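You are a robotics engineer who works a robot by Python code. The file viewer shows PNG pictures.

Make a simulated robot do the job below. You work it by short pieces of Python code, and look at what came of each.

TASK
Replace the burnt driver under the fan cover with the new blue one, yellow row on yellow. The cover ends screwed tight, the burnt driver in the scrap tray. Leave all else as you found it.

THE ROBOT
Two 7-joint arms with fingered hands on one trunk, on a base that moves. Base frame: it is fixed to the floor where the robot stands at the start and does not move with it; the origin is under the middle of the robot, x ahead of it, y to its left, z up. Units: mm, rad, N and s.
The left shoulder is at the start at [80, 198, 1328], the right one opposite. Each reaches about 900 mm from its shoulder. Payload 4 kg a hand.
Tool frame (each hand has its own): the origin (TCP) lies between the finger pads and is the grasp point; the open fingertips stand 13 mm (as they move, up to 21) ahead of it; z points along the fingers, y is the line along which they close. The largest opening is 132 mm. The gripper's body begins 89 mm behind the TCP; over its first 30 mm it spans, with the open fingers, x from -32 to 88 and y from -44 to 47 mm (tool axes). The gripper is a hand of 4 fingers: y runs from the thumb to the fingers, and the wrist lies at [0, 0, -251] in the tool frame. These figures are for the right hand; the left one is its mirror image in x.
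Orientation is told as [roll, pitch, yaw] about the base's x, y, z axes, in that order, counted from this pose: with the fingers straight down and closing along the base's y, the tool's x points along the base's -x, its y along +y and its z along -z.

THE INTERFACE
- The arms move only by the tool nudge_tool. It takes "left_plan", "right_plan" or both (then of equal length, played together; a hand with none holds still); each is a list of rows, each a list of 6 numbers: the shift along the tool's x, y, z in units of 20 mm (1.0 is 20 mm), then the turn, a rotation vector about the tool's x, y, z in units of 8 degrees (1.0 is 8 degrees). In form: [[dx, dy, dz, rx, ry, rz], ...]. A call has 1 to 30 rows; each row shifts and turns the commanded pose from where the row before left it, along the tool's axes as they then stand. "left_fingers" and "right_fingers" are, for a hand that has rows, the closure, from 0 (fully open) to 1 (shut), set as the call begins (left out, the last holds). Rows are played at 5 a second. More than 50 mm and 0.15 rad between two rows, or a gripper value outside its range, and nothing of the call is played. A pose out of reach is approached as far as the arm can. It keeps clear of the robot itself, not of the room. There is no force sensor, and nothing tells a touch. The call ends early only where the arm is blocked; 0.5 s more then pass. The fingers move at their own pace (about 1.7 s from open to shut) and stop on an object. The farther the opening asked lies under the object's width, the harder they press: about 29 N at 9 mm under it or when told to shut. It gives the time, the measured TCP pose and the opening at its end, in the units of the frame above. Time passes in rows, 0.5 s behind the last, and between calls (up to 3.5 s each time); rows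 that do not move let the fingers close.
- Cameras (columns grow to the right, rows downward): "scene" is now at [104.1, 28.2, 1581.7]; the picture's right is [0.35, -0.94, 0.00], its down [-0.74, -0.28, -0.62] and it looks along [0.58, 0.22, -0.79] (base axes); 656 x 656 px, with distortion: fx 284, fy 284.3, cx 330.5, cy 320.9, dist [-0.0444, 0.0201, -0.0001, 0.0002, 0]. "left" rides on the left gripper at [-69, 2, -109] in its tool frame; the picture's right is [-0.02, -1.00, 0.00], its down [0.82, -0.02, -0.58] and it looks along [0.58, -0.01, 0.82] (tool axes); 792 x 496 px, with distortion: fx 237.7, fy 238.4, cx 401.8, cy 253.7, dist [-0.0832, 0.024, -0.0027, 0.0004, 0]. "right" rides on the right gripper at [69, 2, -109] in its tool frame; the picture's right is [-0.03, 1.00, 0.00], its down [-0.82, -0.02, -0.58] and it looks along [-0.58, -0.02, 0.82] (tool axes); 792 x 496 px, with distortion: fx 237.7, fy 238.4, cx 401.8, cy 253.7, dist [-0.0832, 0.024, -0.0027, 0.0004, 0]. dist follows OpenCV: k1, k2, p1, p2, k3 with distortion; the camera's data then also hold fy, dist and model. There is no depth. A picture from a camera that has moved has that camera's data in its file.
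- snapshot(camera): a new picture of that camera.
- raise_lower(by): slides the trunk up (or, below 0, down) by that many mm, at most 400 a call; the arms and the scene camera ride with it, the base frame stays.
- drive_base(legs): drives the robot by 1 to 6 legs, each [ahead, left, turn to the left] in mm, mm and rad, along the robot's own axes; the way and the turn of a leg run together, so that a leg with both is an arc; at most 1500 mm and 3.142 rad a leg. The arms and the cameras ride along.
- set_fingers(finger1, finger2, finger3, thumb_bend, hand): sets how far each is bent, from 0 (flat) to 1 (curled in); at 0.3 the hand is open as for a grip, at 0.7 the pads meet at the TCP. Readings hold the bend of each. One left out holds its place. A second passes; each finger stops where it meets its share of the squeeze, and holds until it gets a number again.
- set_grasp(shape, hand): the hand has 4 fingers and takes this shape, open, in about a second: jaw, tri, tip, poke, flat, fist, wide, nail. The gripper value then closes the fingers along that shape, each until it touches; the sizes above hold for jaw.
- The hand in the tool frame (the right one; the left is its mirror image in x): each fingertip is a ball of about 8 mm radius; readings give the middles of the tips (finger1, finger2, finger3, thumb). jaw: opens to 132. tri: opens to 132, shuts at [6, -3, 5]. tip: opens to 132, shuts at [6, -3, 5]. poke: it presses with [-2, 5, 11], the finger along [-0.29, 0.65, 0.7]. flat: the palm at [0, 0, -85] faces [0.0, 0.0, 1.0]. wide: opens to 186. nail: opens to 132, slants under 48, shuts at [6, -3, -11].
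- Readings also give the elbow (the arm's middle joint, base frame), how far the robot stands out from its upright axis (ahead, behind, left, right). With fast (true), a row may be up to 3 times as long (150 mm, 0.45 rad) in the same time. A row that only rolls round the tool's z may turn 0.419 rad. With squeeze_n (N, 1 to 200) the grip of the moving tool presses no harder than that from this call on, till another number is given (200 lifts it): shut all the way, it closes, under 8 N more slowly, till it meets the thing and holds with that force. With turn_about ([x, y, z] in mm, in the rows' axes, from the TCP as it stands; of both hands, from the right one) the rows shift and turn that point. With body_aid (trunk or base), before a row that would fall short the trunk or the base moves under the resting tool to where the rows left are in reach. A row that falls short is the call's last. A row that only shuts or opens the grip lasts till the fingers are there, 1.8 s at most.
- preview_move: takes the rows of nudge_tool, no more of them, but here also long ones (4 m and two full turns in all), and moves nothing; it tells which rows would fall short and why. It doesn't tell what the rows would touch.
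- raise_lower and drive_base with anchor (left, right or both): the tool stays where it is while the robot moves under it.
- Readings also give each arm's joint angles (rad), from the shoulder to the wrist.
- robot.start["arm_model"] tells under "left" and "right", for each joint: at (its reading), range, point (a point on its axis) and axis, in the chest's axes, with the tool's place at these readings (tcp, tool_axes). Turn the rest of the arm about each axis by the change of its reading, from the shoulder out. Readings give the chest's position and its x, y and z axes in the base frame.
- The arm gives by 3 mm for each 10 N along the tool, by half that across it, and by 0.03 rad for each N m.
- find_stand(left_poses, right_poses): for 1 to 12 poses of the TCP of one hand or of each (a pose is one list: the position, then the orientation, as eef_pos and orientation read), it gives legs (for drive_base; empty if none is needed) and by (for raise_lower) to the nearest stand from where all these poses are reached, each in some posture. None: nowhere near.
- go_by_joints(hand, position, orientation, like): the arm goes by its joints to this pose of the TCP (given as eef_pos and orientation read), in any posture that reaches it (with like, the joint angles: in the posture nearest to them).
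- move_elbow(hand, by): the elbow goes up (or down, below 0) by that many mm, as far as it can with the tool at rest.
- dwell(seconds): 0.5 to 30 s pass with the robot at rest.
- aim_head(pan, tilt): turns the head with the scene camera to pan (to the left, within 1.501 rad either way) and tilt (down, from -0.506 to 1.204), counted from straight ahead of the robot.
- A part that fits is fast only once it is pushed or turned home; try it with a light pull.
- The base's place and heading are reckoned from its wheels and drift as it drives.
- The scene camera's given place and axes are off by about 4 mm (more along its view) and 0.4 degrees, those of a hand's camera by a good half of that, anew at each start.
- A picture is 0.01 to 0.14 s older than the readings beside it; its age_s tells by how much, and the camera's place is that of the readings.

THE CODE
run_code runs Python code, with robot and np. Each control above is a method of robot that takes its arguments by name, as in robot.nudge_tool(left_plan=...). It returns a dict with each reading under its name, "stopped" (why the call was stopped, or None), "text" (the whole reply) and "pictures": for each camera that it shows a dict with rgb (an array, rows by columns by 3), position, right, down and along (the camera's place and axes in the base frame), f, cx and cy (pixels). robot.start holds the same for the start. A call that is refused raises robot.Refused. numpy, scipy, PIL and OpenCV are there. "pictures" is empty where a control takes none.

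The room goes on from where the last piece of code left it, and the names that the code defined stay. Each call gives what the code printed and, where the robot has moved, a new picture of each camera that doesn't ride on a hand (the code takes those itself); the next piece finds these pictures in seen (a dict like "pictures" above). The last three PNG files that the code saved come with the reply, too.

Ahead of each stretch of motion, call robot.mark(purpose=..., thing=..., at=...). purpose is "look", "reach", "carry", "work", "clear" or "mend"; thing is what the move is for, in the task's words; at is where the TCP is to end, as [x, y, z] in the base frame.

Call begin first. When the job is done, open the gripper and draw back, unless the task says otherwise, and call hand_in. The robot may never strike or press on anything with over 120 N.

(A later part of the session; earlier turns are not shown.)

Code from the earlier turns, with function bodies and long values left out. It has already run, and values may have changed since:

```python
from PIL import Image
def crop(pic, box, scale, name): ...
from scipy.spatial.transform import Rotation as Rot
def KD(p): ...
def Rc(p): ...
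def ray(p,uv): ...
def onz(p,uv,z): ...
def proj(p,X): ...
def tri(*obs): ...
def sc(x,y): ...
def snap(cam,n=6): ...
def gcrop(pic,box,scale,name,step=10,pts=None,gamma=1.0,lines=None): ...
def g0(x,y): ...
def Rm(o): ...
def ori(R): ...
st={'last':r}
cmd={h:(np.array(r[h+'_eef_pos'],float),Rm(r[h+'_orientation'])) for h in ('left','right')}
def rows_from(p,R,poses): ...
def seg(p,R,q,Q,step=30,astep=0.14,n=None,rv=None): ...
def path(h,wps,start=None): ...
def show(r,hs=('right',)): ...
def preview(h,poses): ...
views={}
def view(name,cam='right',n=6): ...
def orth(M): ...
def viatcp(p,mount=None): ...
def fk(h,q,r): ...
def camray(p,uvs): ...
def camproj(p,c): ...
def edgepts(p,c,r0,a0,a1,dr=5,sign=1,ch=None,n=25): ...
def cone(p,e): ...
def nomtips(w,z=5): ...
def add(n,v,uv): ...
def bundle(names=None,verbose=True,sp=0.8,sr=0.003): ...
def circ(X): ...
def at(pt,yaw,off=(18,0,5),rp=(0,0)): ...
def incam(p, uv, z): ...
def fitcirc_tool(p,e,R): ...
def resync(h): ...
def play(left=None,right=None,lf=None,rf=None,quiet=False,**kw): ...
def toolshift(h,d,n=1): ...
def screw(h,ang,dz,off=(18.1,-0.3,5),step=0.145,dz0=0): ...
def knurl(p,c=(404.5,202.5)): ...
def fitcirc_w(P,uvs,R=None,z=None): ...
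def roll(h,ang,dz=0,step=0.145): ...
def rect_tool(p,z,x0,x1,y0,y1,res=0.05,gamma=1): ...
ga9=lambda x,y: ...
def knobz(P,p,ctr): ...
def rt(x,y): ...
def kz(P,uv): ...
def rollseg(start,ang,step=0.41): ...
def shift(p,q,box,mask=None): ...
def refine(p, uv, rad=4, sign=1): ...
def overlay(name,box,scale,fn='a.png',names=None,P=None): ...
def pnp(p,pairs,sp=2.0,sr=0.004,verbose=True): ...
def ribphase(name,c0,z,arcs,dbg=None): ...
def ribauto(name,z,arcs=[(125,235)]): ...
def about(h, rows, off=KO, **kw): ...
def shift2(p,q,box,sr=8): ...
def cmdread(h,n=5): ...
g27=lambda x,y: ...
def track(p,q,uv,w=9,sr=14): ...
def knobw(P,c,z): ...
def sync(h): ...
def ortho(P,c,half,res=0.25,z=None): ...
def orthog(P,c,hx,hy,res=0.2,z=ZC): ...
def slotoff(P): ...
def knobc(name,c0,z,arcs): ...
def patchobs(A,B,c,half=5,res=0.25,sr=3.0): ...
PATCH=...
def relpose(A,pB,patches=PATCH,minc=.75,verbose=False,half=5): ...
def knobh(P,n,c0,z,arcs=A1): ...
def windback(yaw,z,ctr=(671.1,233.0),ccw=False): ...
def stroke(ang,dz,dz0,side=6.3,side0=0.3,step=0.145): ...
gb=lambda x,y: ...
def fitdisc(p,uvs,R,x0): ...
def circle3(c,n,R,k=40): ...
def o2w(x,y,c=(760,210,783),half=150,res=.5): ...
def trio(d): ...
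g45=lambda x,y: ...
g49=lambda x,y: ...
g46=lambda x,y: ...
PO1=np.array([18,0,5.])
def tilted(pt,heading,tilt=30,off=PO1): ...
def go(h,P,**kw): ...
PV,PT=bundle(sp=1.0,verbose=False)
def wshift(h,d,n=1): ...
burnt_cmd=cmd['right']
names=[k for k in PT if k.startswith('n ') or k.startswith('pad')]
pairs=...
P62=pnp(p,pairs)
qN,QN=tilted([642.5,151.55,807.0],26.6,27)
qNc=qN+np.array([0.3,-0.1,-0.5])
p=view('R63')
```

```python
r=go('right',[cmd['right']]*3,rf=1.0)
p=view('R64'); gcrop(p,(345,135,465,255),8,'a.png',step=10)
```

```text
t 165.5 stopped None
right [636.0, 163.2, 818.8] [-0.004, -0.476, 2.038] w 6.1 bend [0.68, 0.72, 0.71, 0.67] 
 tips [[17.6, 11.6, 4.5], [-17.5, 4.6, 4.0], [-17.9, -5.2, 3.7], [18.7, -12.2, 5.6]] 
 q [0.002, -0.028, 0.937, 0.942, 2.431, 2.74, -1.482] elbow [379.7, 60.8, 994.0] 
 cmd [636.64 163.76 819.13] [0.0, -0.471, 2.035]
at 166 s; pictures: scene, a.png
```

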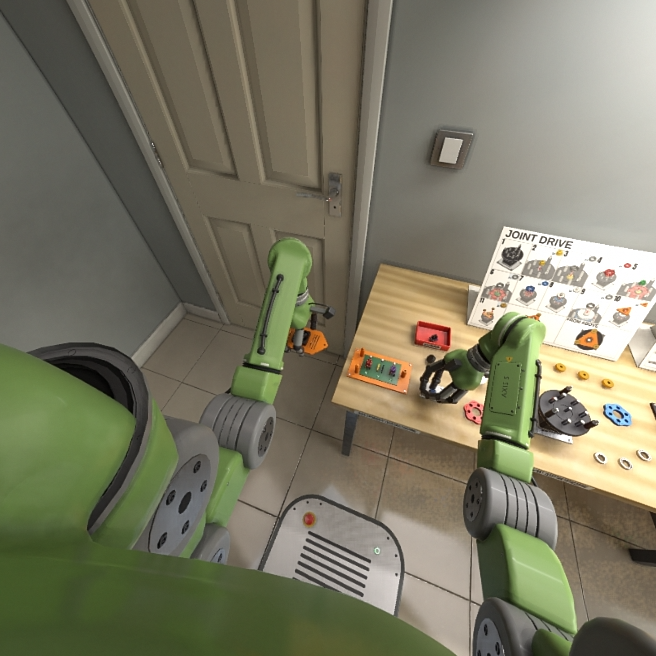

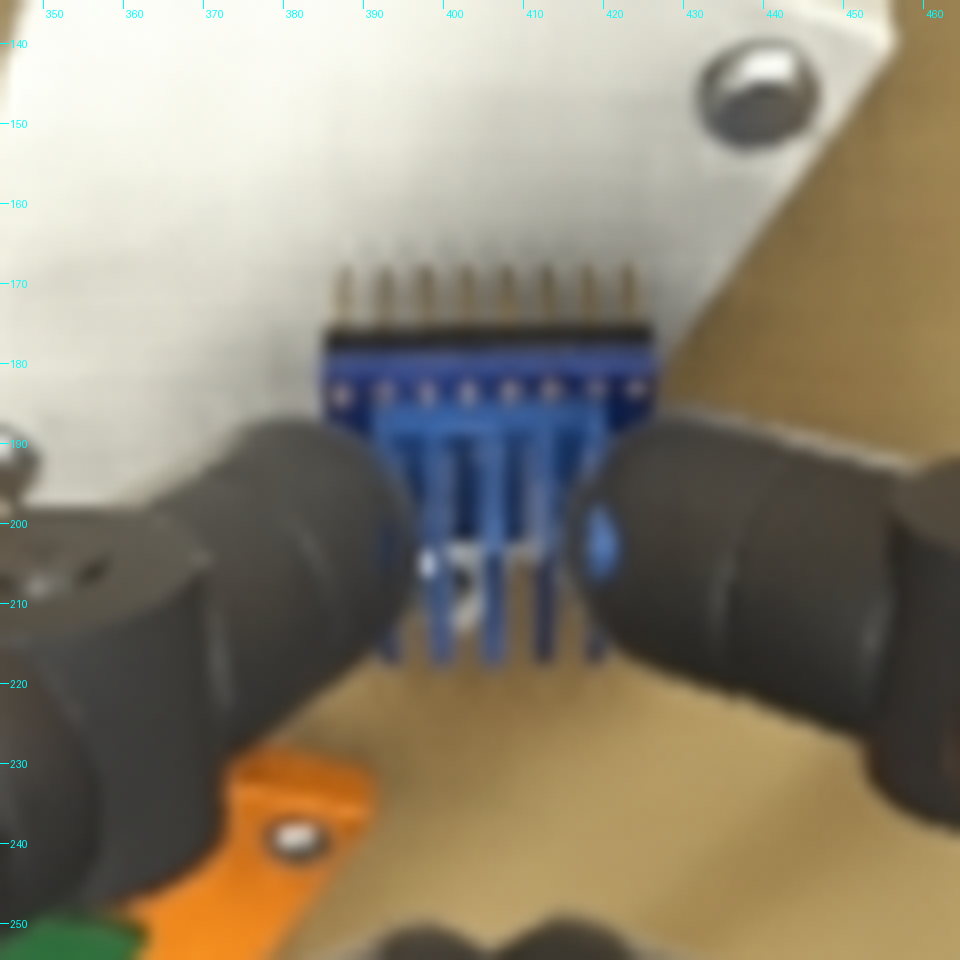

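```python
print(burnt_cmd[0] if isinstance(burnt_cmd,tuple) else burnt_cmd)
qB,QB=burnt_cmd
robot.mark(purpose="carry",thing="new blue driver",at=[float(x) for x in qB])
p0,R0=cmd['right']
qm,Qm=tilted([652,195,847],16,27)
qm2,Qm2=tilted([665,272,846],3,27)
P=path('right',[(p0+np.array([0,0,8]),R0,dict(n=1)),(p0+np.array([1,4,26]),R0,dict(n=1)),(qm,Qm,dict(n=2)),(qm2,Qm2,dict(n=3)),(qB+np.array([0,-4,33]),QB,dict(n=1)),(qB+np.array([0,0,24]),QB,dict(n=1)),(qB+np.array([0,0,15]),QB,dict(n=1))])
for p_,R_ in P: print(np.round(p_+R_@np.array(PO1),1))
r=go('right',P)
p=view('R65'); gcrop(p,(355,120,455,230),9,'a.png',step=10,gamma=0.7)
```

```text
[668.78 312.16 820.43]
[642.8 151.5 814.5]
[643.8 155.5 832.5]
[647.9 175.2 839.8]
[652. 195. 847.]
[656.3 220.6 846.7]
[660.7 246.3 846.3]
[665. 272. 846.]
[669.1 294.4 840.8]
[669.1 298.4 831.8]
[669.1 298.4 822.8]
t 167.9 stopped None
right [668.0, 311.2, 835.1] [-0.001, -0.472, 1.591] w 6.6 bend [0.68, 0.72, 0.72, 0.67] 
 tips [[17.6, 11.6, 4.5], [-17.5, 4.6, 4.0], [-17.9, -5.2, 3.7], [18.8, -11.3, 3.8]] 
 q [-0.304, 0.141, 0.595, 1.243, 2.779, 2.283, -0.4] elbow [385.9, 112.2, 974.4] 
 cmd [668.78 312.16 835.43] [0.0, -0.471, 1.594]
at 168 s; pictures: scene, a.png
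```

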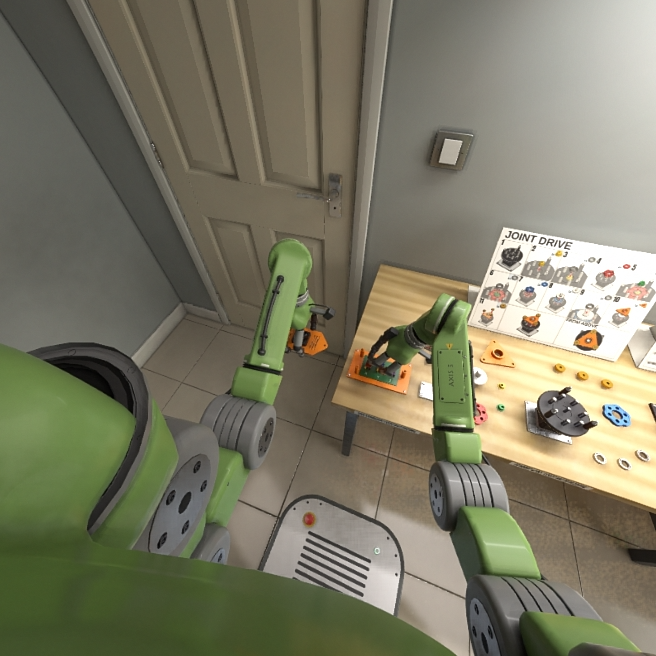

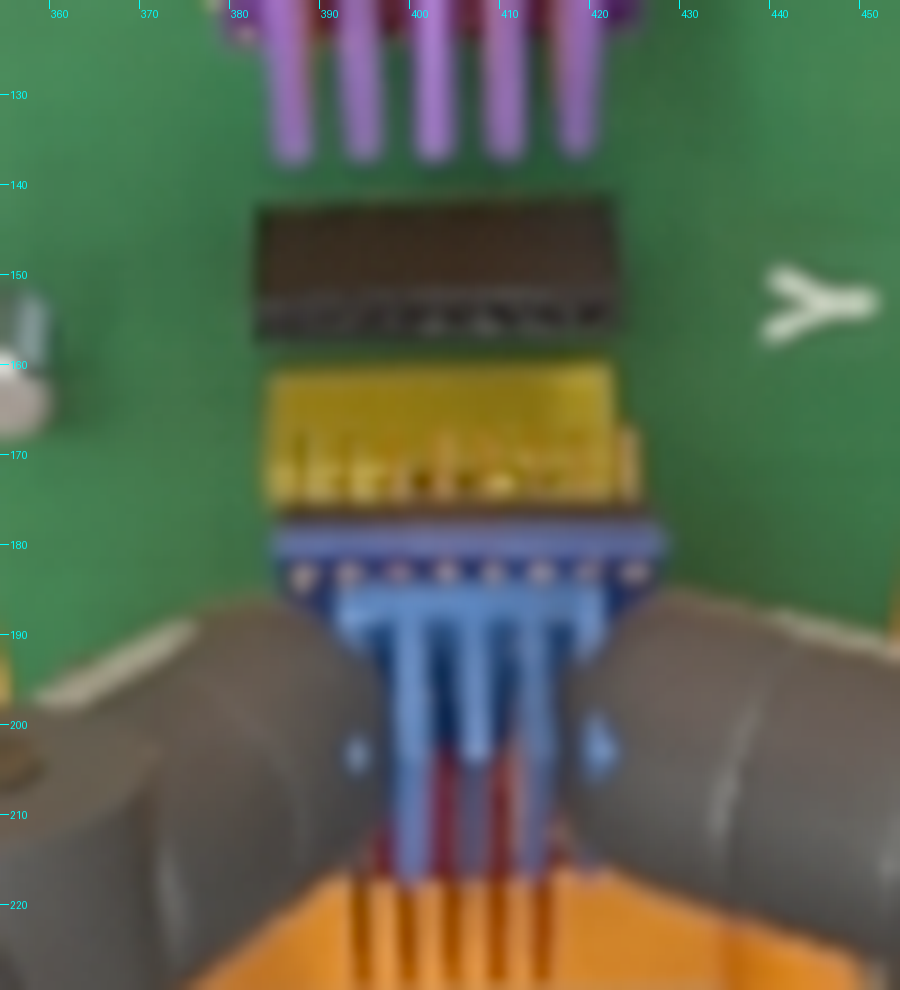

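```python
print(list(PV))
p=view('R65',n=24)
gcrop(p,(375,135,435,195),15,'a.png',step=5,gamma=0.6)
gcrop(views['R58'],(370,125,440,195),13,'b.png',step=5,gamma=0.6)
gcrop(p,(250,30,560,300),3.2,'c.png',step=20,gamma=0.8)
print(views['R58']['tcp'])
```

```text
['L1', 'L2', 'R1', 'R13', 'R14', 'R2', 'R20', 'R22', 'R4', 'R45', 'R46', 'R49', 'R50', 'R51', 'R55', 'R7', 'R9b']
[667.5 312.5 838.8]
at 168 s; pictures: a.png, b.png, c.png
```

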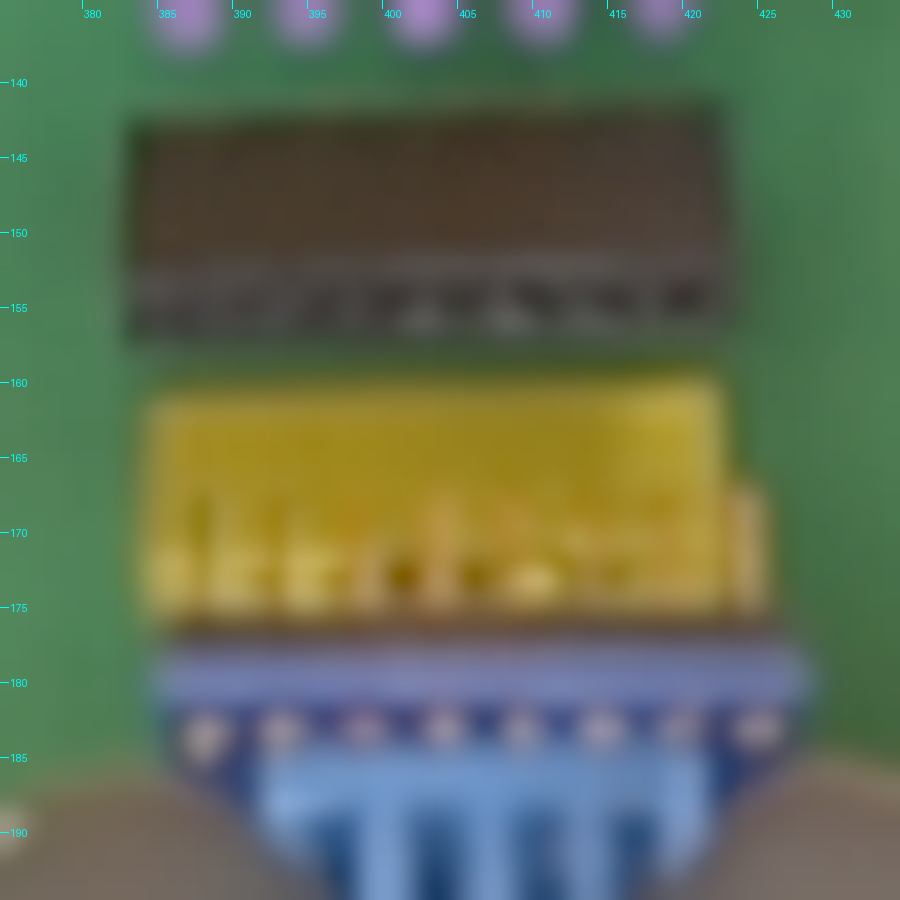

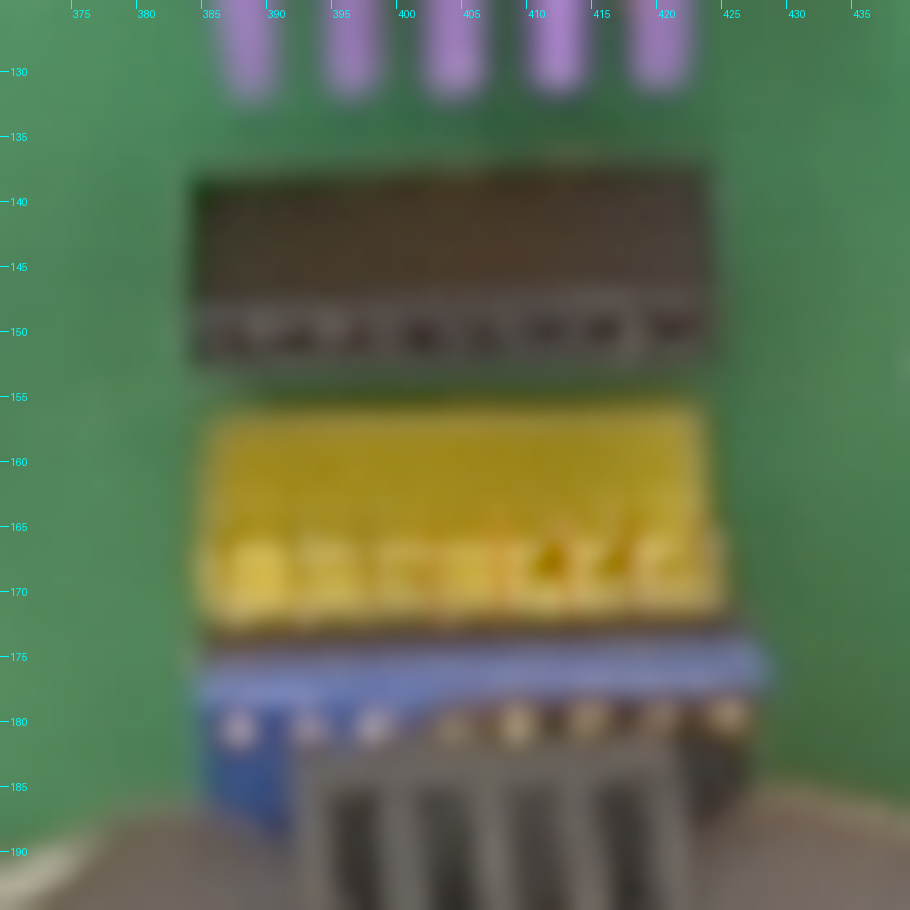

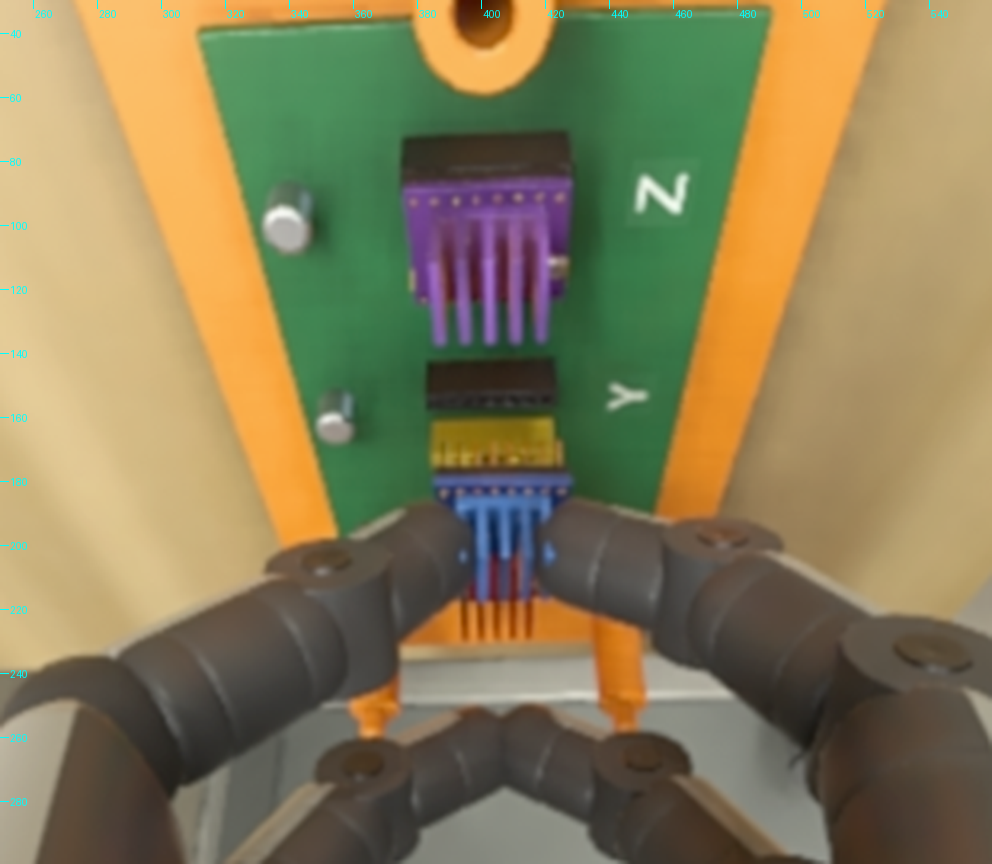

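```python
print(PATCH)
A=PV['R55']; print('R55',A['tcp'],ori(A['R']))
pat=[PT['Z'],PT['Y'],PT['capZ'],PT['pcb br'],PT['pcb fr'],PT['post'],PT['Zhs by'],PT['Zhs fy'],PT['Zdot b'],PT['Zdot f'],PT['sZ bk'],PT['sZ fk'],PT['pinF'],PT['pinB'],PT['s1f'],PT['s1b'],PT['s3f'],PT['s3b']]
for k in ['Zdot b','Zdot f','Ydot b','Ydot f','Yhs by','Yhs fy','Zhs by','Zhs fy','sZ bk','sZ fk','sY bk','post','Z','Y','capZ']: print(k,np.round(PT[k],2))
P65=relpose(A,views['R65'],pat,verbose=True)
P58=relpose(A,views['R58'],pat,verbose=True)
P56=relpose(A,views['R56'],pat,verbose=True)
padp=[PT[k] for k in ['pad fl','pad bl','pad br','pad fr','pad s fl','pad s bl','pad s br','pad s fr','base fr','base br']]
P63=relpose(P62,views['R63'],padp,verbose=True)
P64=relpose(P62,views['R64'],padp,verbose=True)
print(cmd['right'][0],cmdread('right'))
```

```text
[(649, 261, 822.6), (692, 261, 822.6), (650, 278, 831.3), (689, 278, 831.3), (650, 316, 831.3), (689, 316, 831.3), (661, 297, 831.3), (677, 297, 831.3), (669, 305, 831.3), (669, 289, 831.3), (713.2, 221.2, 786.5), (629.4, 218.8, 786.3), (675, 182, 788), (629.5, 181, 788), (648, 333, 822.6), (639.4, 356.7, 822.2)]
R55 [669.53 310.85 820.95] [ 0.   -0.47  1.59]
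Zdot b [679.51 257.59 799.52]
Zdot f [661.41 256.64 800.45]
Ydot b [678.52 292.18 799.46]
Ydot f [660.21 292.07 798.93]
Yhs by [675.72 305.01 810.44]
Yhs fy [662.28 304.87 810.05]
Zhs by [676.57 269.24 811.92]
Zhs fy [663.47 269.25 811.32]
sZ bk [681.39 257.1  784.58]
sZ fk [659.3  255.97 785.5 ]
sY bk [680.42 290.63 786.46]
post [670.91 233.24 815.98]
Z [645.85 263.09 786.83]
Y [645.47 297.9  786.34]
capZ [697.26 263.79 793.58]
pnp tcp [668.26 310.79 835.65] [0.0037, -0.479, 1.5913] corr [ 0.26 -0.41  0.55] res [0.27 0.07 0.12 0.52 0.43 0.13 0.43 0.33 0.14 0.77 5.87]
pnp tcp [668.76 311.74 838.22] [0.0, -0.477, 1.5953] corr [ 1.26 -0.76 -0.58] res [0.19 0.05 0.22 0.31 0.24 0.07 0.59 0.72]
pnp tcp [668.92 313.09 819.85] [0.0096, -0.4688, 1.5903] corr [ 0.62 -1.21 -1.35] res [0.14 0.04 0.04 0.06 0.43 0.4  0.15 0.38 0.15 0.48 0.39 1.3  5.16 3.24 0.22 1.39]
pnp tcp [636.06 163.68 819.36] [-0.0052, -0.4724, 2.0367] corr [-0.04  0.48  0.46] res [0.37 1.25 0.1  0.68 0.41 0.28 0.17 0.43]
pnp tcp [636.21 163.6  819.4 ] [-0.0018, -0.4746, 2.0343] corr [0.21 0.4  0.6 ] res [0.31 1.22 0.02 0.14 0.33 0.28 0.34 0.45]
[668.78 312.16 835.43] [669.16 312.01 835.13]
at 168 s; pictures: scene
```

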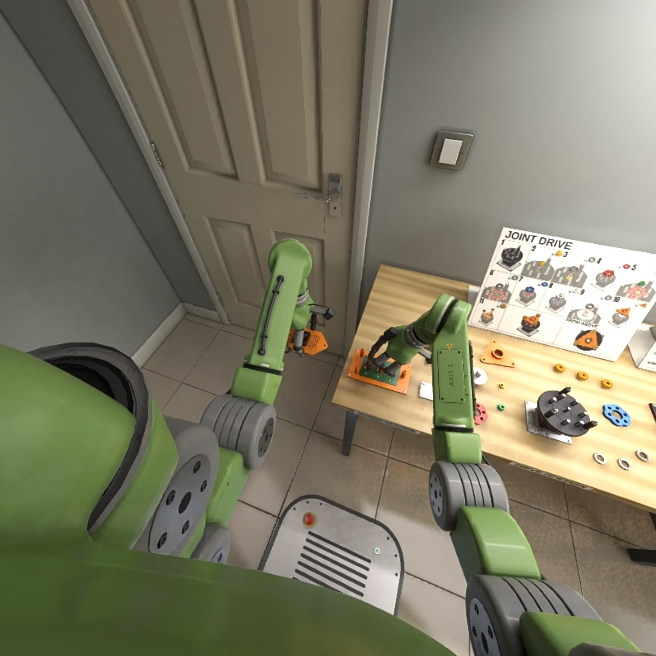

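```python
from scipy.ndimage import map_coordinates, gaussian_filter
def dots(name,u0,u1,v0,v1):
    a=views[name]['rgb'].astype(float); g=a[...,0]+a[...,1]-0.6*a[...,2]
    def score(x):
        t=np.linspace(0,1,8); U=x[0]+t*(x[1]-x[0]); V=x[2]+t*(x[3]-x[2])
        m=lambda du,dv:map_coordinates(g,[V+dv,U+du],order=3)
        return -np.sum(np.sqrt(np.clip(m(0,0)-.5*(m(2.6,0)+m(-2.6,0)),0,None)+4)+0.7*np.sqrt(np.clip(m(0,0)-.5*(m(0,1.8)+m(0,-1.8)),0,None)+4))
    from scipy.optimize import minimize
    s=minimize(score,[u0,u1,v0,v1],method='Nelder-Mead',options=dict(xatol=.01,fatol=.001,initial_simplex=np.array([u0,u1,v0,v1])+np.r_[np.zeros((1,4)),np.eye(4)*.5]))
    return s.x
D={}
for n,g in {'R55':(388.2,425.7,182.9,181.9),'R56':(387,424.5,181.3,179.6),'R58':(388,425.5,180.5,179.4),'R62':(386.9,420,145.6,144.9),'R63':(387.5,424.3,183.2,182.4),'R64':(387.3,424.2,183.9,183.2),'R65':(388.2,425.2,183.6,183)}.items():
    D[n]=dots(n,*g); print(n,np.round(D[n],2),round(D[n][1]-D[n][0],2))
def ends(P,n,z): d=D[n]; return np.array([onz(P,(d[0],d[2]),z),onz(P,(d[1],d[3]),z)])
def rep(l,e): print(l,np.round(e.mean(0),2),'len',round(np.linalg.norm(e[0]-e[1]),2),'hd',round(np.degrees(np.arctan2(e[0,1]-e[1,1],e[0,0]-e[1,0])),2))
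print(np.round(ori(A['R']),4))
rep('burnt R55',ends(A,'R55',800.0)); rep('burnt R56',ends(P56,'R56',800.0))
rep('new R62',ends(P62,'R62',798.85)); rep('new R63',ends(P63,'R63',798.85)); rep('new R64',ends(P64,'R64',799.0))
e64=ends(P64,'R64',799.0); zt=(P65['tcp']+P65['R']@(P64['R'].T@(e64.mean(0)-P64['tcp'])))
print('carried over',zt); rep('held R65',ends(P65,'R65',zt[2]))
# socket
for P,n,uv in [(P65,'R65',[(382.7,155.3),(423.4,154.2)]),(P58,'R58',[(384.0,150.5),(424.2,149.5)])]:
    rep('black row '+n,np.array([onz(P,u,795.5) for u in uv]))
for P,n,uv in [(P65,'R65',[(383.6,173.3),(422.9,172.4)]),(P58,'R58',[(384.8,169.0),(423.8,168.2)])]:
    rep('yellow row '+n,np.array([onz(P,u,795.5) for u in uv]))
```

```text
R55 [388.03 425.49 182.99 181.77] 37.47
R56 [386.65 424.67 181.48 179.61] 38.03
R58 [387.83 425.61 180.85 179.52] 37.77
R62 [387.52 420.07 145.53 144.92] 32.55
R63 [387.36 424.04 183.1  182.35] 36.68
R64 [387.4  424.04 183.87 183.  ] 36.64
R65 [388.23 425.13 183.31 182.99] 36.9
[ 0.   -0.47  1.59]
burnt R55 [669.54 291.38 800.  ] len 18.18 hd 1.79
burnt R56 [669.45 291.31 800.  ] len 18.06 hd 2.82
new R62 [645.18 146.14 798.85] len 17.53 hd 26.31
new R63 [645.08 146.18 798.85] len 17.72 hd 26.53
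new R64 [645.   146.38 799.  ] len 17.73 hd 26.55
carried over [668.77 291.56 815.16]
held R65 [668.29 291.37 815.16] len 17.84 hd -0.13
black row R65 [669.69 290.98 795.5 ] len 21.31 hd 1.19
black row R58 [669.78 290.97 795.5 ] len 21.14 hd 1.34
yellow row R65 [669.5  303.55 795.5 ] len 22.35 hd 0.93
yellow row R58 [669.51 303.68 795.5 ] len 22.28 hd 1.07
at 168 s; pictures: none, as the robot has not moved
```

```python
import matplotlib
matplotlib.use('Agg'); import matplotlib.pyplot as plt
fig,ax=plt.subplots(3,1,figsize=(12,11))
U=np.arange(378,436,.1)
for n,dv in [('R55',-3.9),('R56',-3.9),('R58',-3.7),('R65',-3.6),('R63',-3.8)]:
    d=D[n]; V=d[2]+(U-d[0])/(d[1]-d[0])*(d[3]-d[2])
    a=views[n]['rgb'].astype(float)
    pr=map_coordinates(a[...,2],[V+dv,U],order=3); ax[0].plot(U,pr,label=n)
    ax[1].plot(U,map_coordinates(a[...,0],[V,U],order=3),label=n)
    ax[2].plot(U,map_coordinates(a[...,2]-a[...,1],[V+dv,U],order=3),label=n)
for a_ in ax: a_.legend(); a_.grid(); a_.set_xticks(range(378,436,2))
plt.tight_layout(); plt.savefig('a.png',dpi=80); plt.close()
```

```text
Traceback (most recent call last):
  File "code116", line 1, in <module>
    import matplotlib
ModuleNotFoundError: No module named 'matplotlib'
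at 168 s; pictures: none, as the robot has not moved
```

```python
np.set_printoptions(linewidth=220)
for n,dv in [('R55',-3.9),('R56',-3.9),('R58',-3.7),('R65',-3.6),('R63',-3.8)]:
    d=D[n]; a=views[n]['rgb'].astype(float)
    U=np.arange(378,436,.05); V=d[2]+(U-d[0])/(d[1]-d[0])*(d[3]-d[2])
    c=(a[...,2]-a[...,1])
    pr=np.mean([map_coordinates(c,[V+dv+k,U],order=3) for k in (-.5,0,.5)],0)
    out=[]
    for lo,hi,rng in [((378,381),(388,391),(381,390)),((432,435),(422,425),(423,433))]:
        m=lambda r:pr[(U>=r[0])&(U<=r[1])].mean()
        th=(m(lo)+m(hi))/2; s=(U>rng[0])&(U<rng[1]); i=np.argmin(abs(pr[s]-th)); out.append(U[s][i])
    print(n,np.round(out,2),round(out[1]-out[0],2),round(np.mean(out),2))
ims=[]
for n in ['R55','R58','R63','R65']:
    gcrop(views[n],(378,160,436,225),8,'t.png',step=10,gamma=0.6); ims.append(Image.open('t.png').copy())
W=Image.new('RGB',(ims[0].width*2,ims[0].height*2))
for i,im in enumerate(ims): W.paste(im,((i%2)*im.width,(i//2)*im.height))
W.save('a.png')
```

```text
R55 [385.05 428.5 ] 43.45 406.78
R56 [383.45 427.7 ] 44.25 405.58
R58 [384.75 428.4 ] 43.65 406.58
R65 [385.   428.25] 43.25 406.63
R63 [384.85 427.1 ] 42.25 405.98
at 168 s; pictures: t.png, a.png
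```

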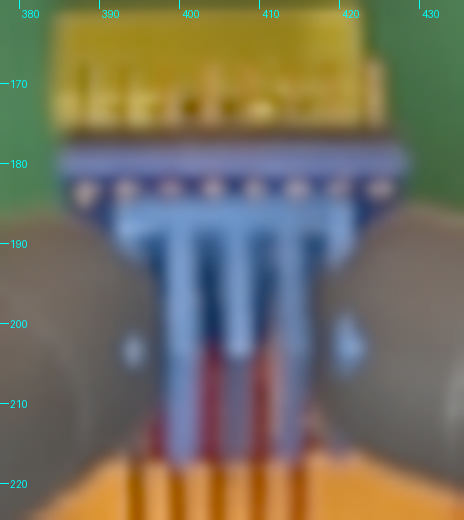

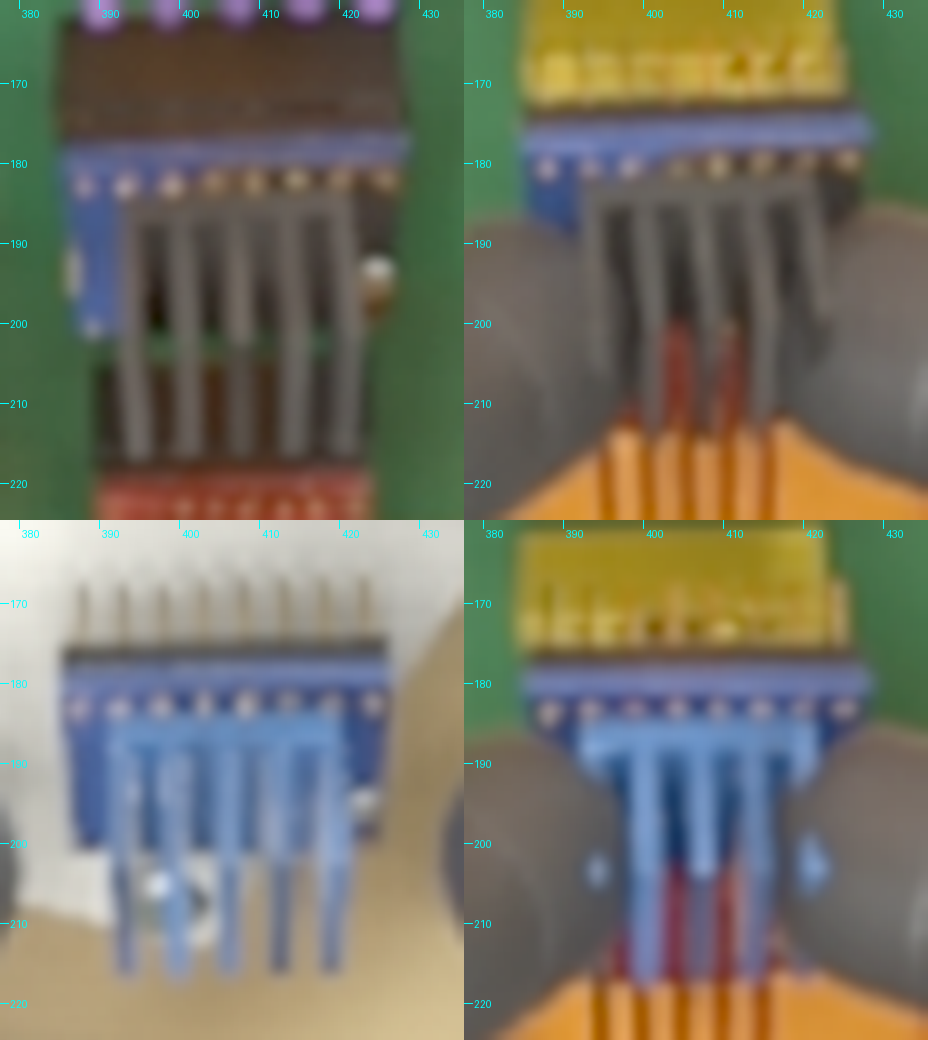

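```python
def adj(h,d,ang=0,pivot=None,axis='z'):
    p,R=cmd[h]; pv=p+R@np.array(PO1,float) if pivot is None else np.array(pivot,float)
    M=Rot.from_euler(axis,ang,degrees=True).as_matrix()
    return pv+M@(p-pv)+np.array(d,float),M@R
q,Q=adj('right',[1.2,-0.3,-7.5],0.9)
robot.mark(purpose="carry",thing="new blue driver",at=[float(q[0]),float(q[1]),820.0])
r=go('right',path('right',[(q,Q,dict(n=2))]))
p=view('R66',n=16); gcrop(p,(375,140,435,200),15,'a.png',step=5,gamma=0.6)
P66=relpose(A,p,pat,verbose=True)
D['R66']=dots('R66',388.2,425.2,183.4,183); print(D['R66'])
rep('held',ends(P66,'R66',815.16+P66['tcp'][2]-P65['tcp'][2]))
```

```text
t 168.7 stopped None
right [670.9, 310.6, 828.2] [-0.005, -0.47, 1.61] w 6.6 bend [0.68, 0.72, 0.72, 0.67] 
 tips [[17.6, 11.6, 4.5], [-17.5, 4.6, 4.0], [-17.9, -5.2, 3.7], [18.8, -11.3, 3.8]] 
 q [-0.3, 0.152, 0.574, 1.229, 2.801, 2.248, -0.407] elbow [388.5, 113.2, 969.5] 
 cmd [669.76 311.86 827.93] [0.0, -0.471, 1.61]
pnp tcp [670.55 311.1  826.07] [-0.0076, -0.4786, 1.6095] corr [-0.35  0.5  -2.13] res [0.37 0.43 0.63 1.23 0.89 1.03 0.38 0.34 0.52 0.31 0.71 0.98 3.1  2.93 2.97]
[388.24 425.06 183.31 183.07]
held [671.06 291.72 805.58] len 17.8 hd 1.03
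at 169 s; pictures: scene, a.png
```

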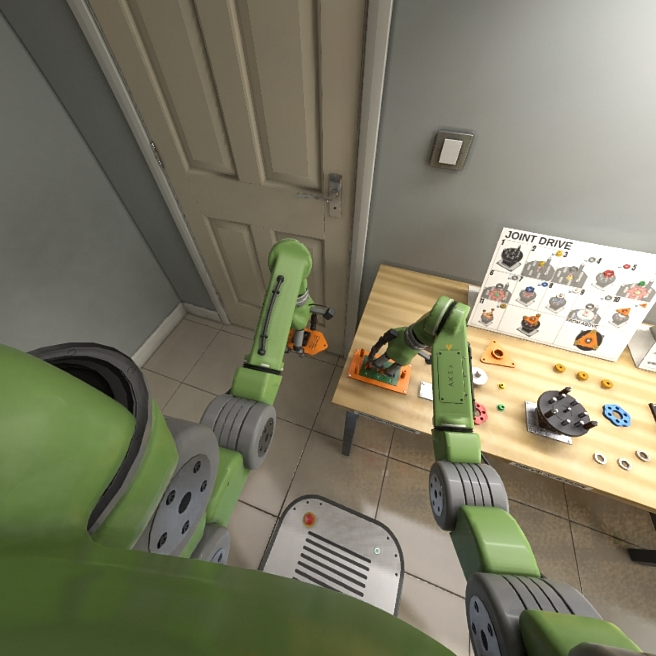

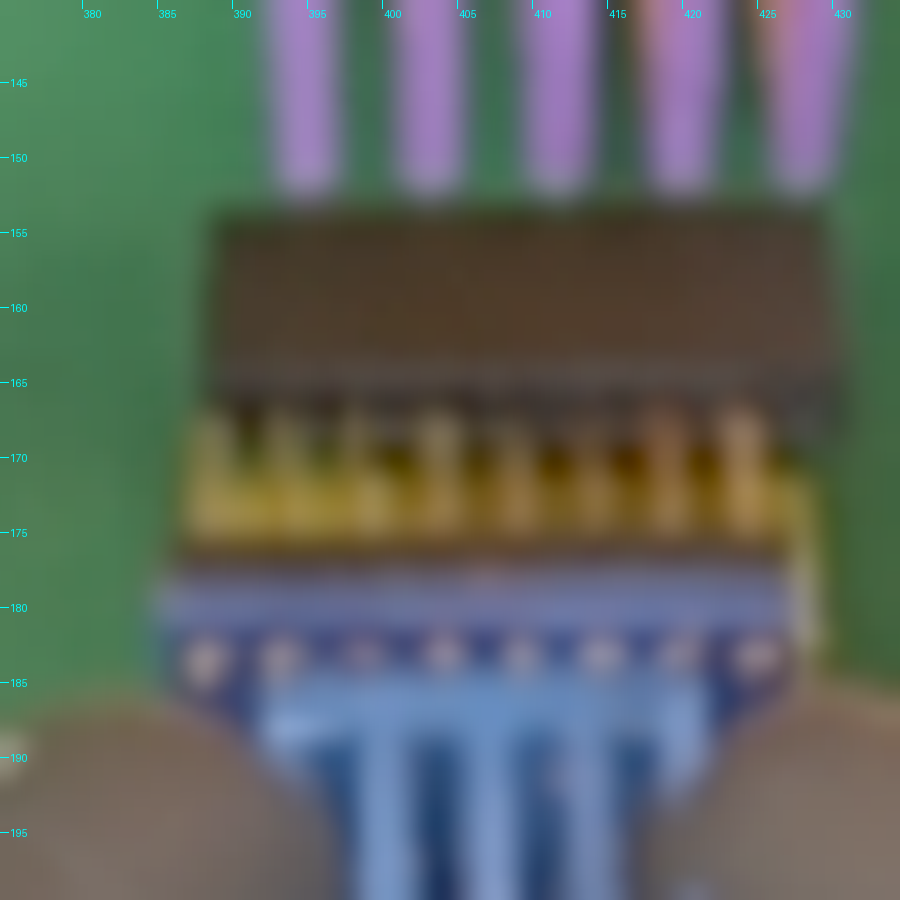

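```python
p=view('R67',n=16); gcrop(p,(375,140,435,200),15,'a.png',step=5,gamma=0.6)
print(np.abs(views['R66']['rgb'].astype(float)-p['rgb'])[140:200,375:435].mean())
pat2=[PT['Z'],PT['Y'],PT['capZ'],PT['pcb br'],PT['pcb fr'],PT['Zhs by'],PT['Zhs fy'],PT['Zdot b'],PT['Zdot f'],PT['sZ bk'],PT['sZ fk'],(696.6,298.3,793.6),(670.3,263.5,811.6)]
for n in ['R65','R67']:
    P_=relpose(A,views[n],pat2,verbose=True)
print(st['last']['text'])
print(cmd['right'][0],cmdread('right'))
```

```text
1.1549074074074075
pnp tcp [668.23 310.91 835.62] [0.002, -0.4742, 1.5903] corr [ 0.23 -0.29  0.52] res [0.2  0.17 0.13 0.32 0.1  0.34 0.24 0.12 0.28 0.82 0.36 0.26]
pnp tcp [670.75 310.88 826.57] [-0.0041, -0.4756, 1.6082] corr [-0.15  0.28 -1.63] res [0.16 0.16 0.08 0.32 0.26 0.45 0.31 0.15 0.06 0.49 0.8  0.21 0.51]
clock: 168.7
left_eef_pos: [628.8, 511.4, 890.1]
left_orientation: [-0.001, -0.003, -1.528]
left_grip_width: 66.7
left_shape: jaw
left_bend: [0.5, 0.5, 0.5, 0.49]
left_fingertips: [[-17.4, 39.1, 4.9], [18.6, 41.3, 4.5], [18.3, -42.0, 5.2], [-18.7, -41.7, 5.7]]
left_joint angles: [0.14, -0.375, 1.513, 0.874, 1.141, -2.688, 1.045]
left_elbow: [336.3, 470.6, 1044.5]
right_eef_pos: [670.9, 310.6, 828.2]
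right_orientation: [-0.005, -0.47, 1.61]
right_grip_width: 6.6
right_shape: jaw
right_bend: [0.68, 0.72, 0.72, 0.67]
right_fingertips: [[17.6, 11.6, 4.5], [-17.5, 4.6, 4.0], [-17.9, -5.2, 3.7], [18.8, -11.3, 3.8]]
right_joint angles: [-0.3, 0.152, 0.574, 1.229, 2.801, 2.248, -0.407]
right_elbow: [388.5, 113.2, 969.5]
right joints allow a turn about the tool's z of: [3.316, -2.618]
trunk travel left (down, up): [-649.0, 191.0]
robot x, y, heading: [155.9, 263.8, -0.004]
stands out: [577.0, 275.0, 312.0, 282.0]
chest position: [153.6, 260.8, 1239.7]
chest axes: [[1.0, -0.0043, -0.0023], [0.0043, 1.0, -0.0006], [0.0023, 0.0005, 1.0]]
head pan, tilt: [0.36, 0.901]
[669.76 311.86 827.93] [670.19 311.76 827.53]
at 169 s; pictures: scene, a.png
```

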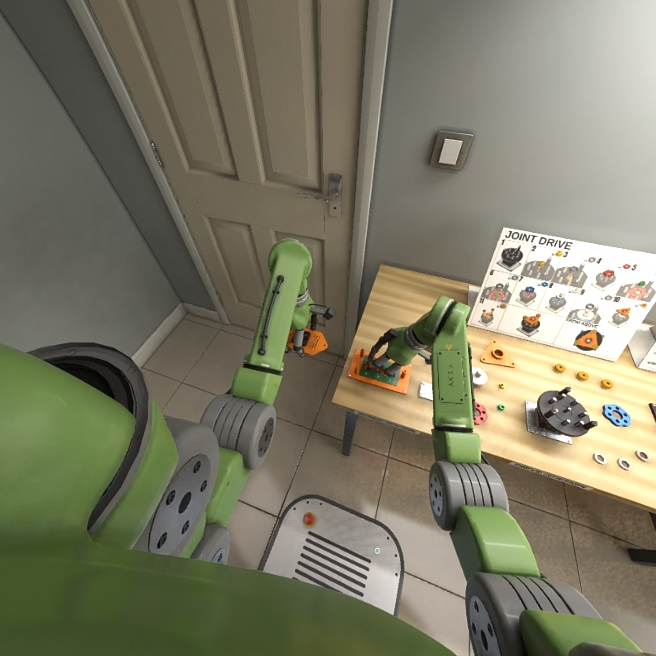

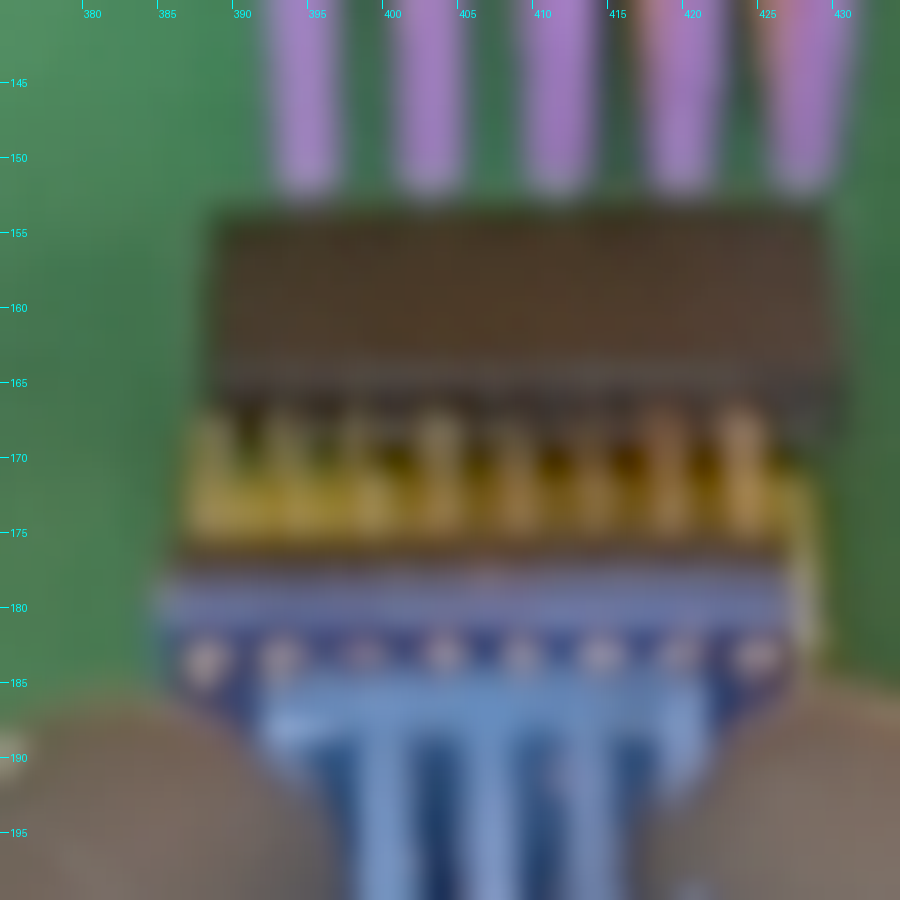

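```python
q,Q=adj('right',[-1.2,0,0.3])
r=go('right',path('right',[(q,Q,dict(n=1))]))
p=view('R68',n=16); gcrop(p,(375,140,435,200),15,'a.png',step=5,gamma=0.6)
P68=relpose(A,p,pat2,verbose=True)
D['R68']=dots('R68',388.2,425.2,183.4,183); print(D['R68'])
rep('held',ends(P68,'R68',815.16+P68['tcp'][2]-835.62))
```

```text
t 169.2 stopped None
right [667.8, 311.5, 826.7] [-0.009, -0.472, 1.611] w 6.7 bend [0.68, 0.72, 0.72, 0.67] 
 tips [[17.6, 11.6, 4.5], [-17.5, 4.6, 4.0], [-17.9, -5.2, 3.7], [18.8, -11.3, 3.8]] 
 q [-0.3, 0.147, 0.576, 1.234, 2.8, 2.25, -0.407] elbow [386.9, 109.5, 975.5] 
 cmd [668.56 311.86 828.23] [0.0, -0.471, 1.61]
pnp tcp [669.94 310.68 827.01] [-0.0065, -0.4758, 1.6085] corr [ 2.14 -0.82  0.31] res [0.09 0.07 0.09 0.3  0.18 0.53 0.16 0.07 0.06 0.34 1.26 0.25 0.3 ]
[387.98 425.03 183.6  182.92]
held [670.5  291.31 806.55] len 17.92 hd 1.88
at 169 s; pictures: scene, a.png
```

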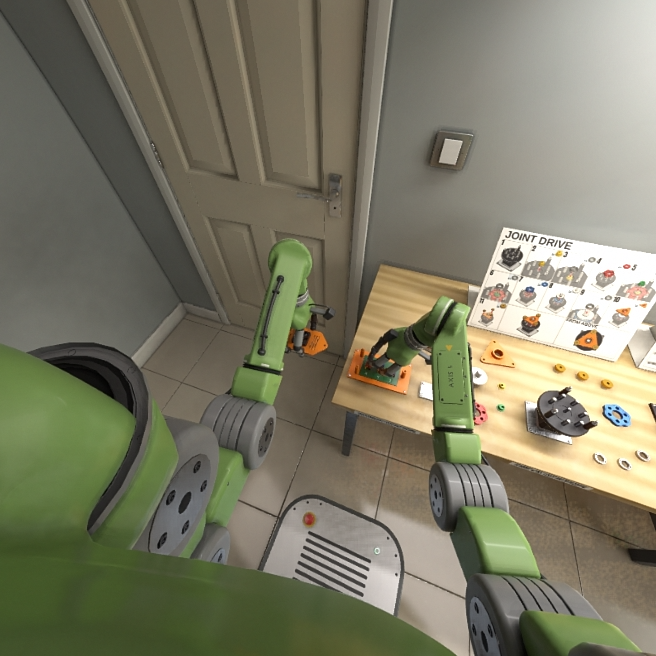

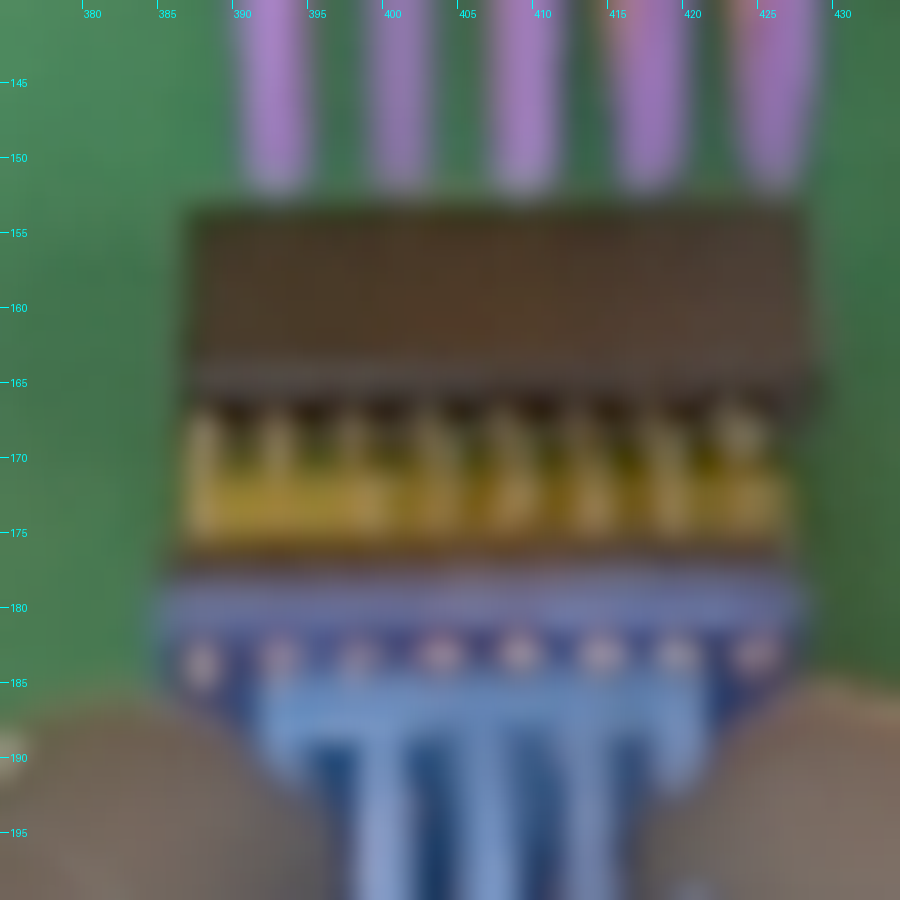

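```python
q,Q=adj('right',[-0.85,0,0.0])
r=go('right',path('right',[(q,Q,dict(n=1))]))
p=view('R69',n=16); gcrop(p,(375,140,435,200),15,'a.png',step=5,gamma=0.6)
P69=relpose(A,p,pat2,verbose=True)
D['R69']=dots('R69',388.2,425.2,183.4,183); print(D['R69'])
rep('held',ends(P69,'R69',815.16+P69['tcp'][2]-835.62))
```

```text
t 169.6 stopped None
right [667.9, 311.7, 827.4] [-0.009, -0.472, 1.612] w 6.7 bend [0.68, 0.72, 0.72, 0.67] 
 tips [[17.6, 11.6, 4.5], [-17.5, 4.6, 4.0], [-17.9, -5.2, 3.7], [18.8, -11.3, 3.8]] 
 q [-0.3, 0.143, 0.578, 1.237, 2.8, 2.25, -0.407] elbow [388.6, 111.0, 968.5] 
 cmd [667.71 311.86 828.23] [0.0, -0.471, 1.61]
pnp tcp [669.12 310.57 826.68] [-0.0065, -0.476, 1.6089] corr [ 1.22 -1.13 -0.72] res [0.1  0.05 0.09 0.33 0.22 0.81 0.27 0.04 0.07 0.52 1.28 0.13 0.41]
[387.84 424.84 183.73 182.96]
held [669.76 291.26 806.22] len 17.91 hd 2.09
at 170 s; pictures: scene, a.png
```

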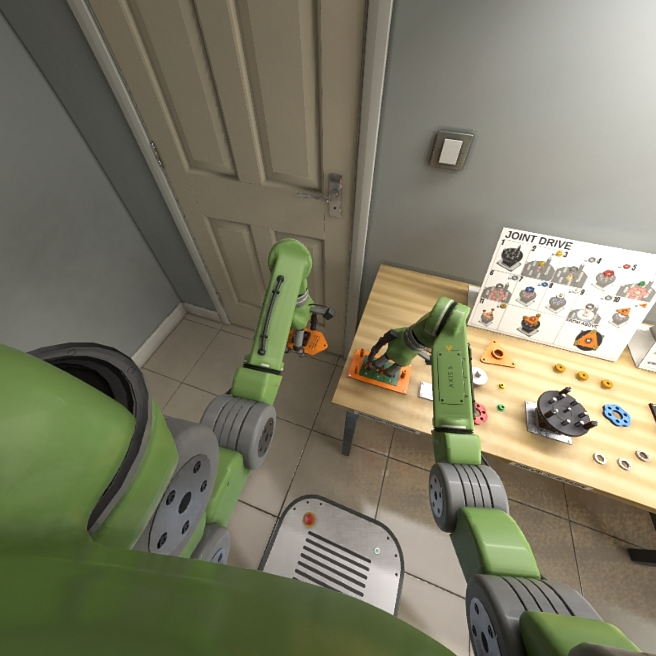

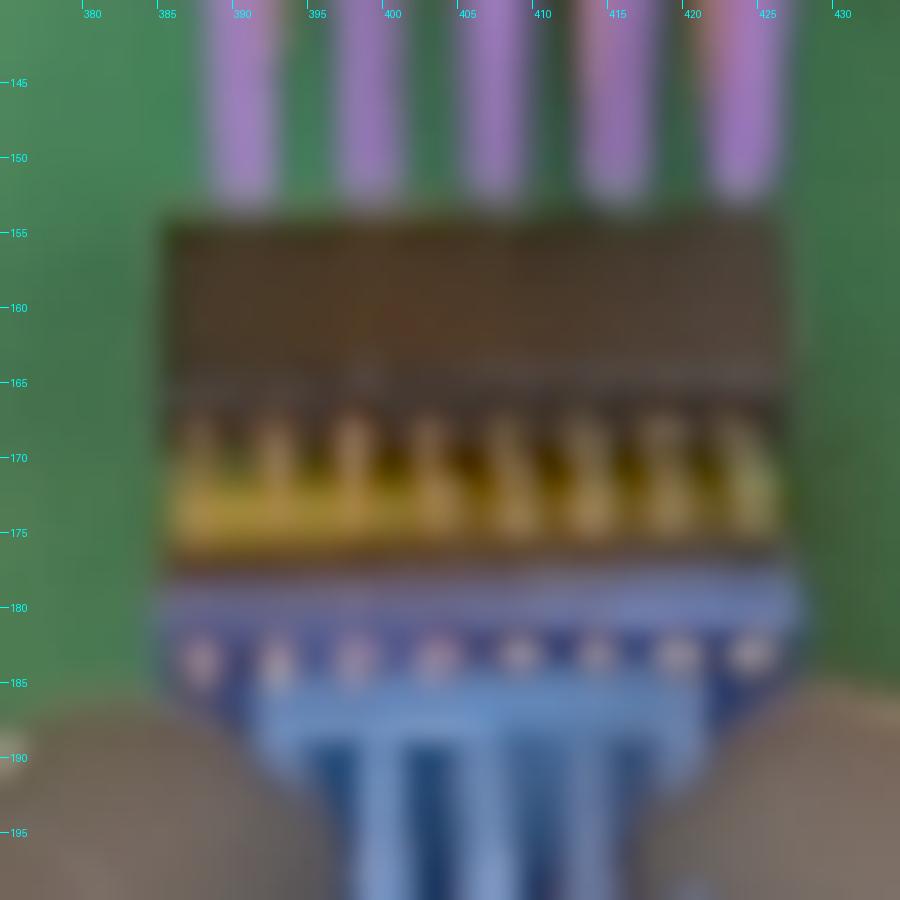

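```python
q,Q=adj('right',[0,0,-4])
robot.mark(purpose="work",thing="new blue driver",at=[float(q[0]),float(q[1]),818.5])
r=go('right',path('right',[(q,Q,dict(n=3))]))
def chk(n):
    p=view(n,n=16); gcrop(p,(370,145,440,225),12,'a.png',step=5,gamma=0.6)
    P=relpose(A,p,pat2,verbose=True)
    D[n]=dots(n,387.9,424.9,183.7,183); print(D[n])
    rep('held',ends(P,n,815.16+P['tcp'][2]-835.62)); return P
P70=chk('R70')
```

```text
t 170.4 stopped None
right [667.5, 312.9, 825.4] [-0.009, -0.472, 1.611] w 6.7 bend [0.68, 0.72, 0.72, 0.67] 
 tips [[17.6, 11.6, 4.5], [-17.5, 4.6, 4.0], [-17.9, -5.2, 3.7], [18.8, -11.3, 3.8]] 
 q [-0.302, 0.147, 0.572, 1.234, 2.803, 2.241, -0.401] elbow [384.5, 108.4, 971.9] 
 cmd [667.71 311.86 824.23] [0.0, -0.471, 1.61]
pnp tcp [668.91 311.36 825.21] [-0.0063, -0.4737, 1.608] corr [ 1.41 -1.54 -0.19] res [0.02 0.07 0.12 0.27 0.14 0.56 0.11 0.02 0.03 0.35 1.47 0.21 0.1 ]
[388.   425.44 183.98 183.17]
held [669.34 292.2  804.75] len 18.15 hd 2.09
at 170 s; pictures: scene, a.png
```

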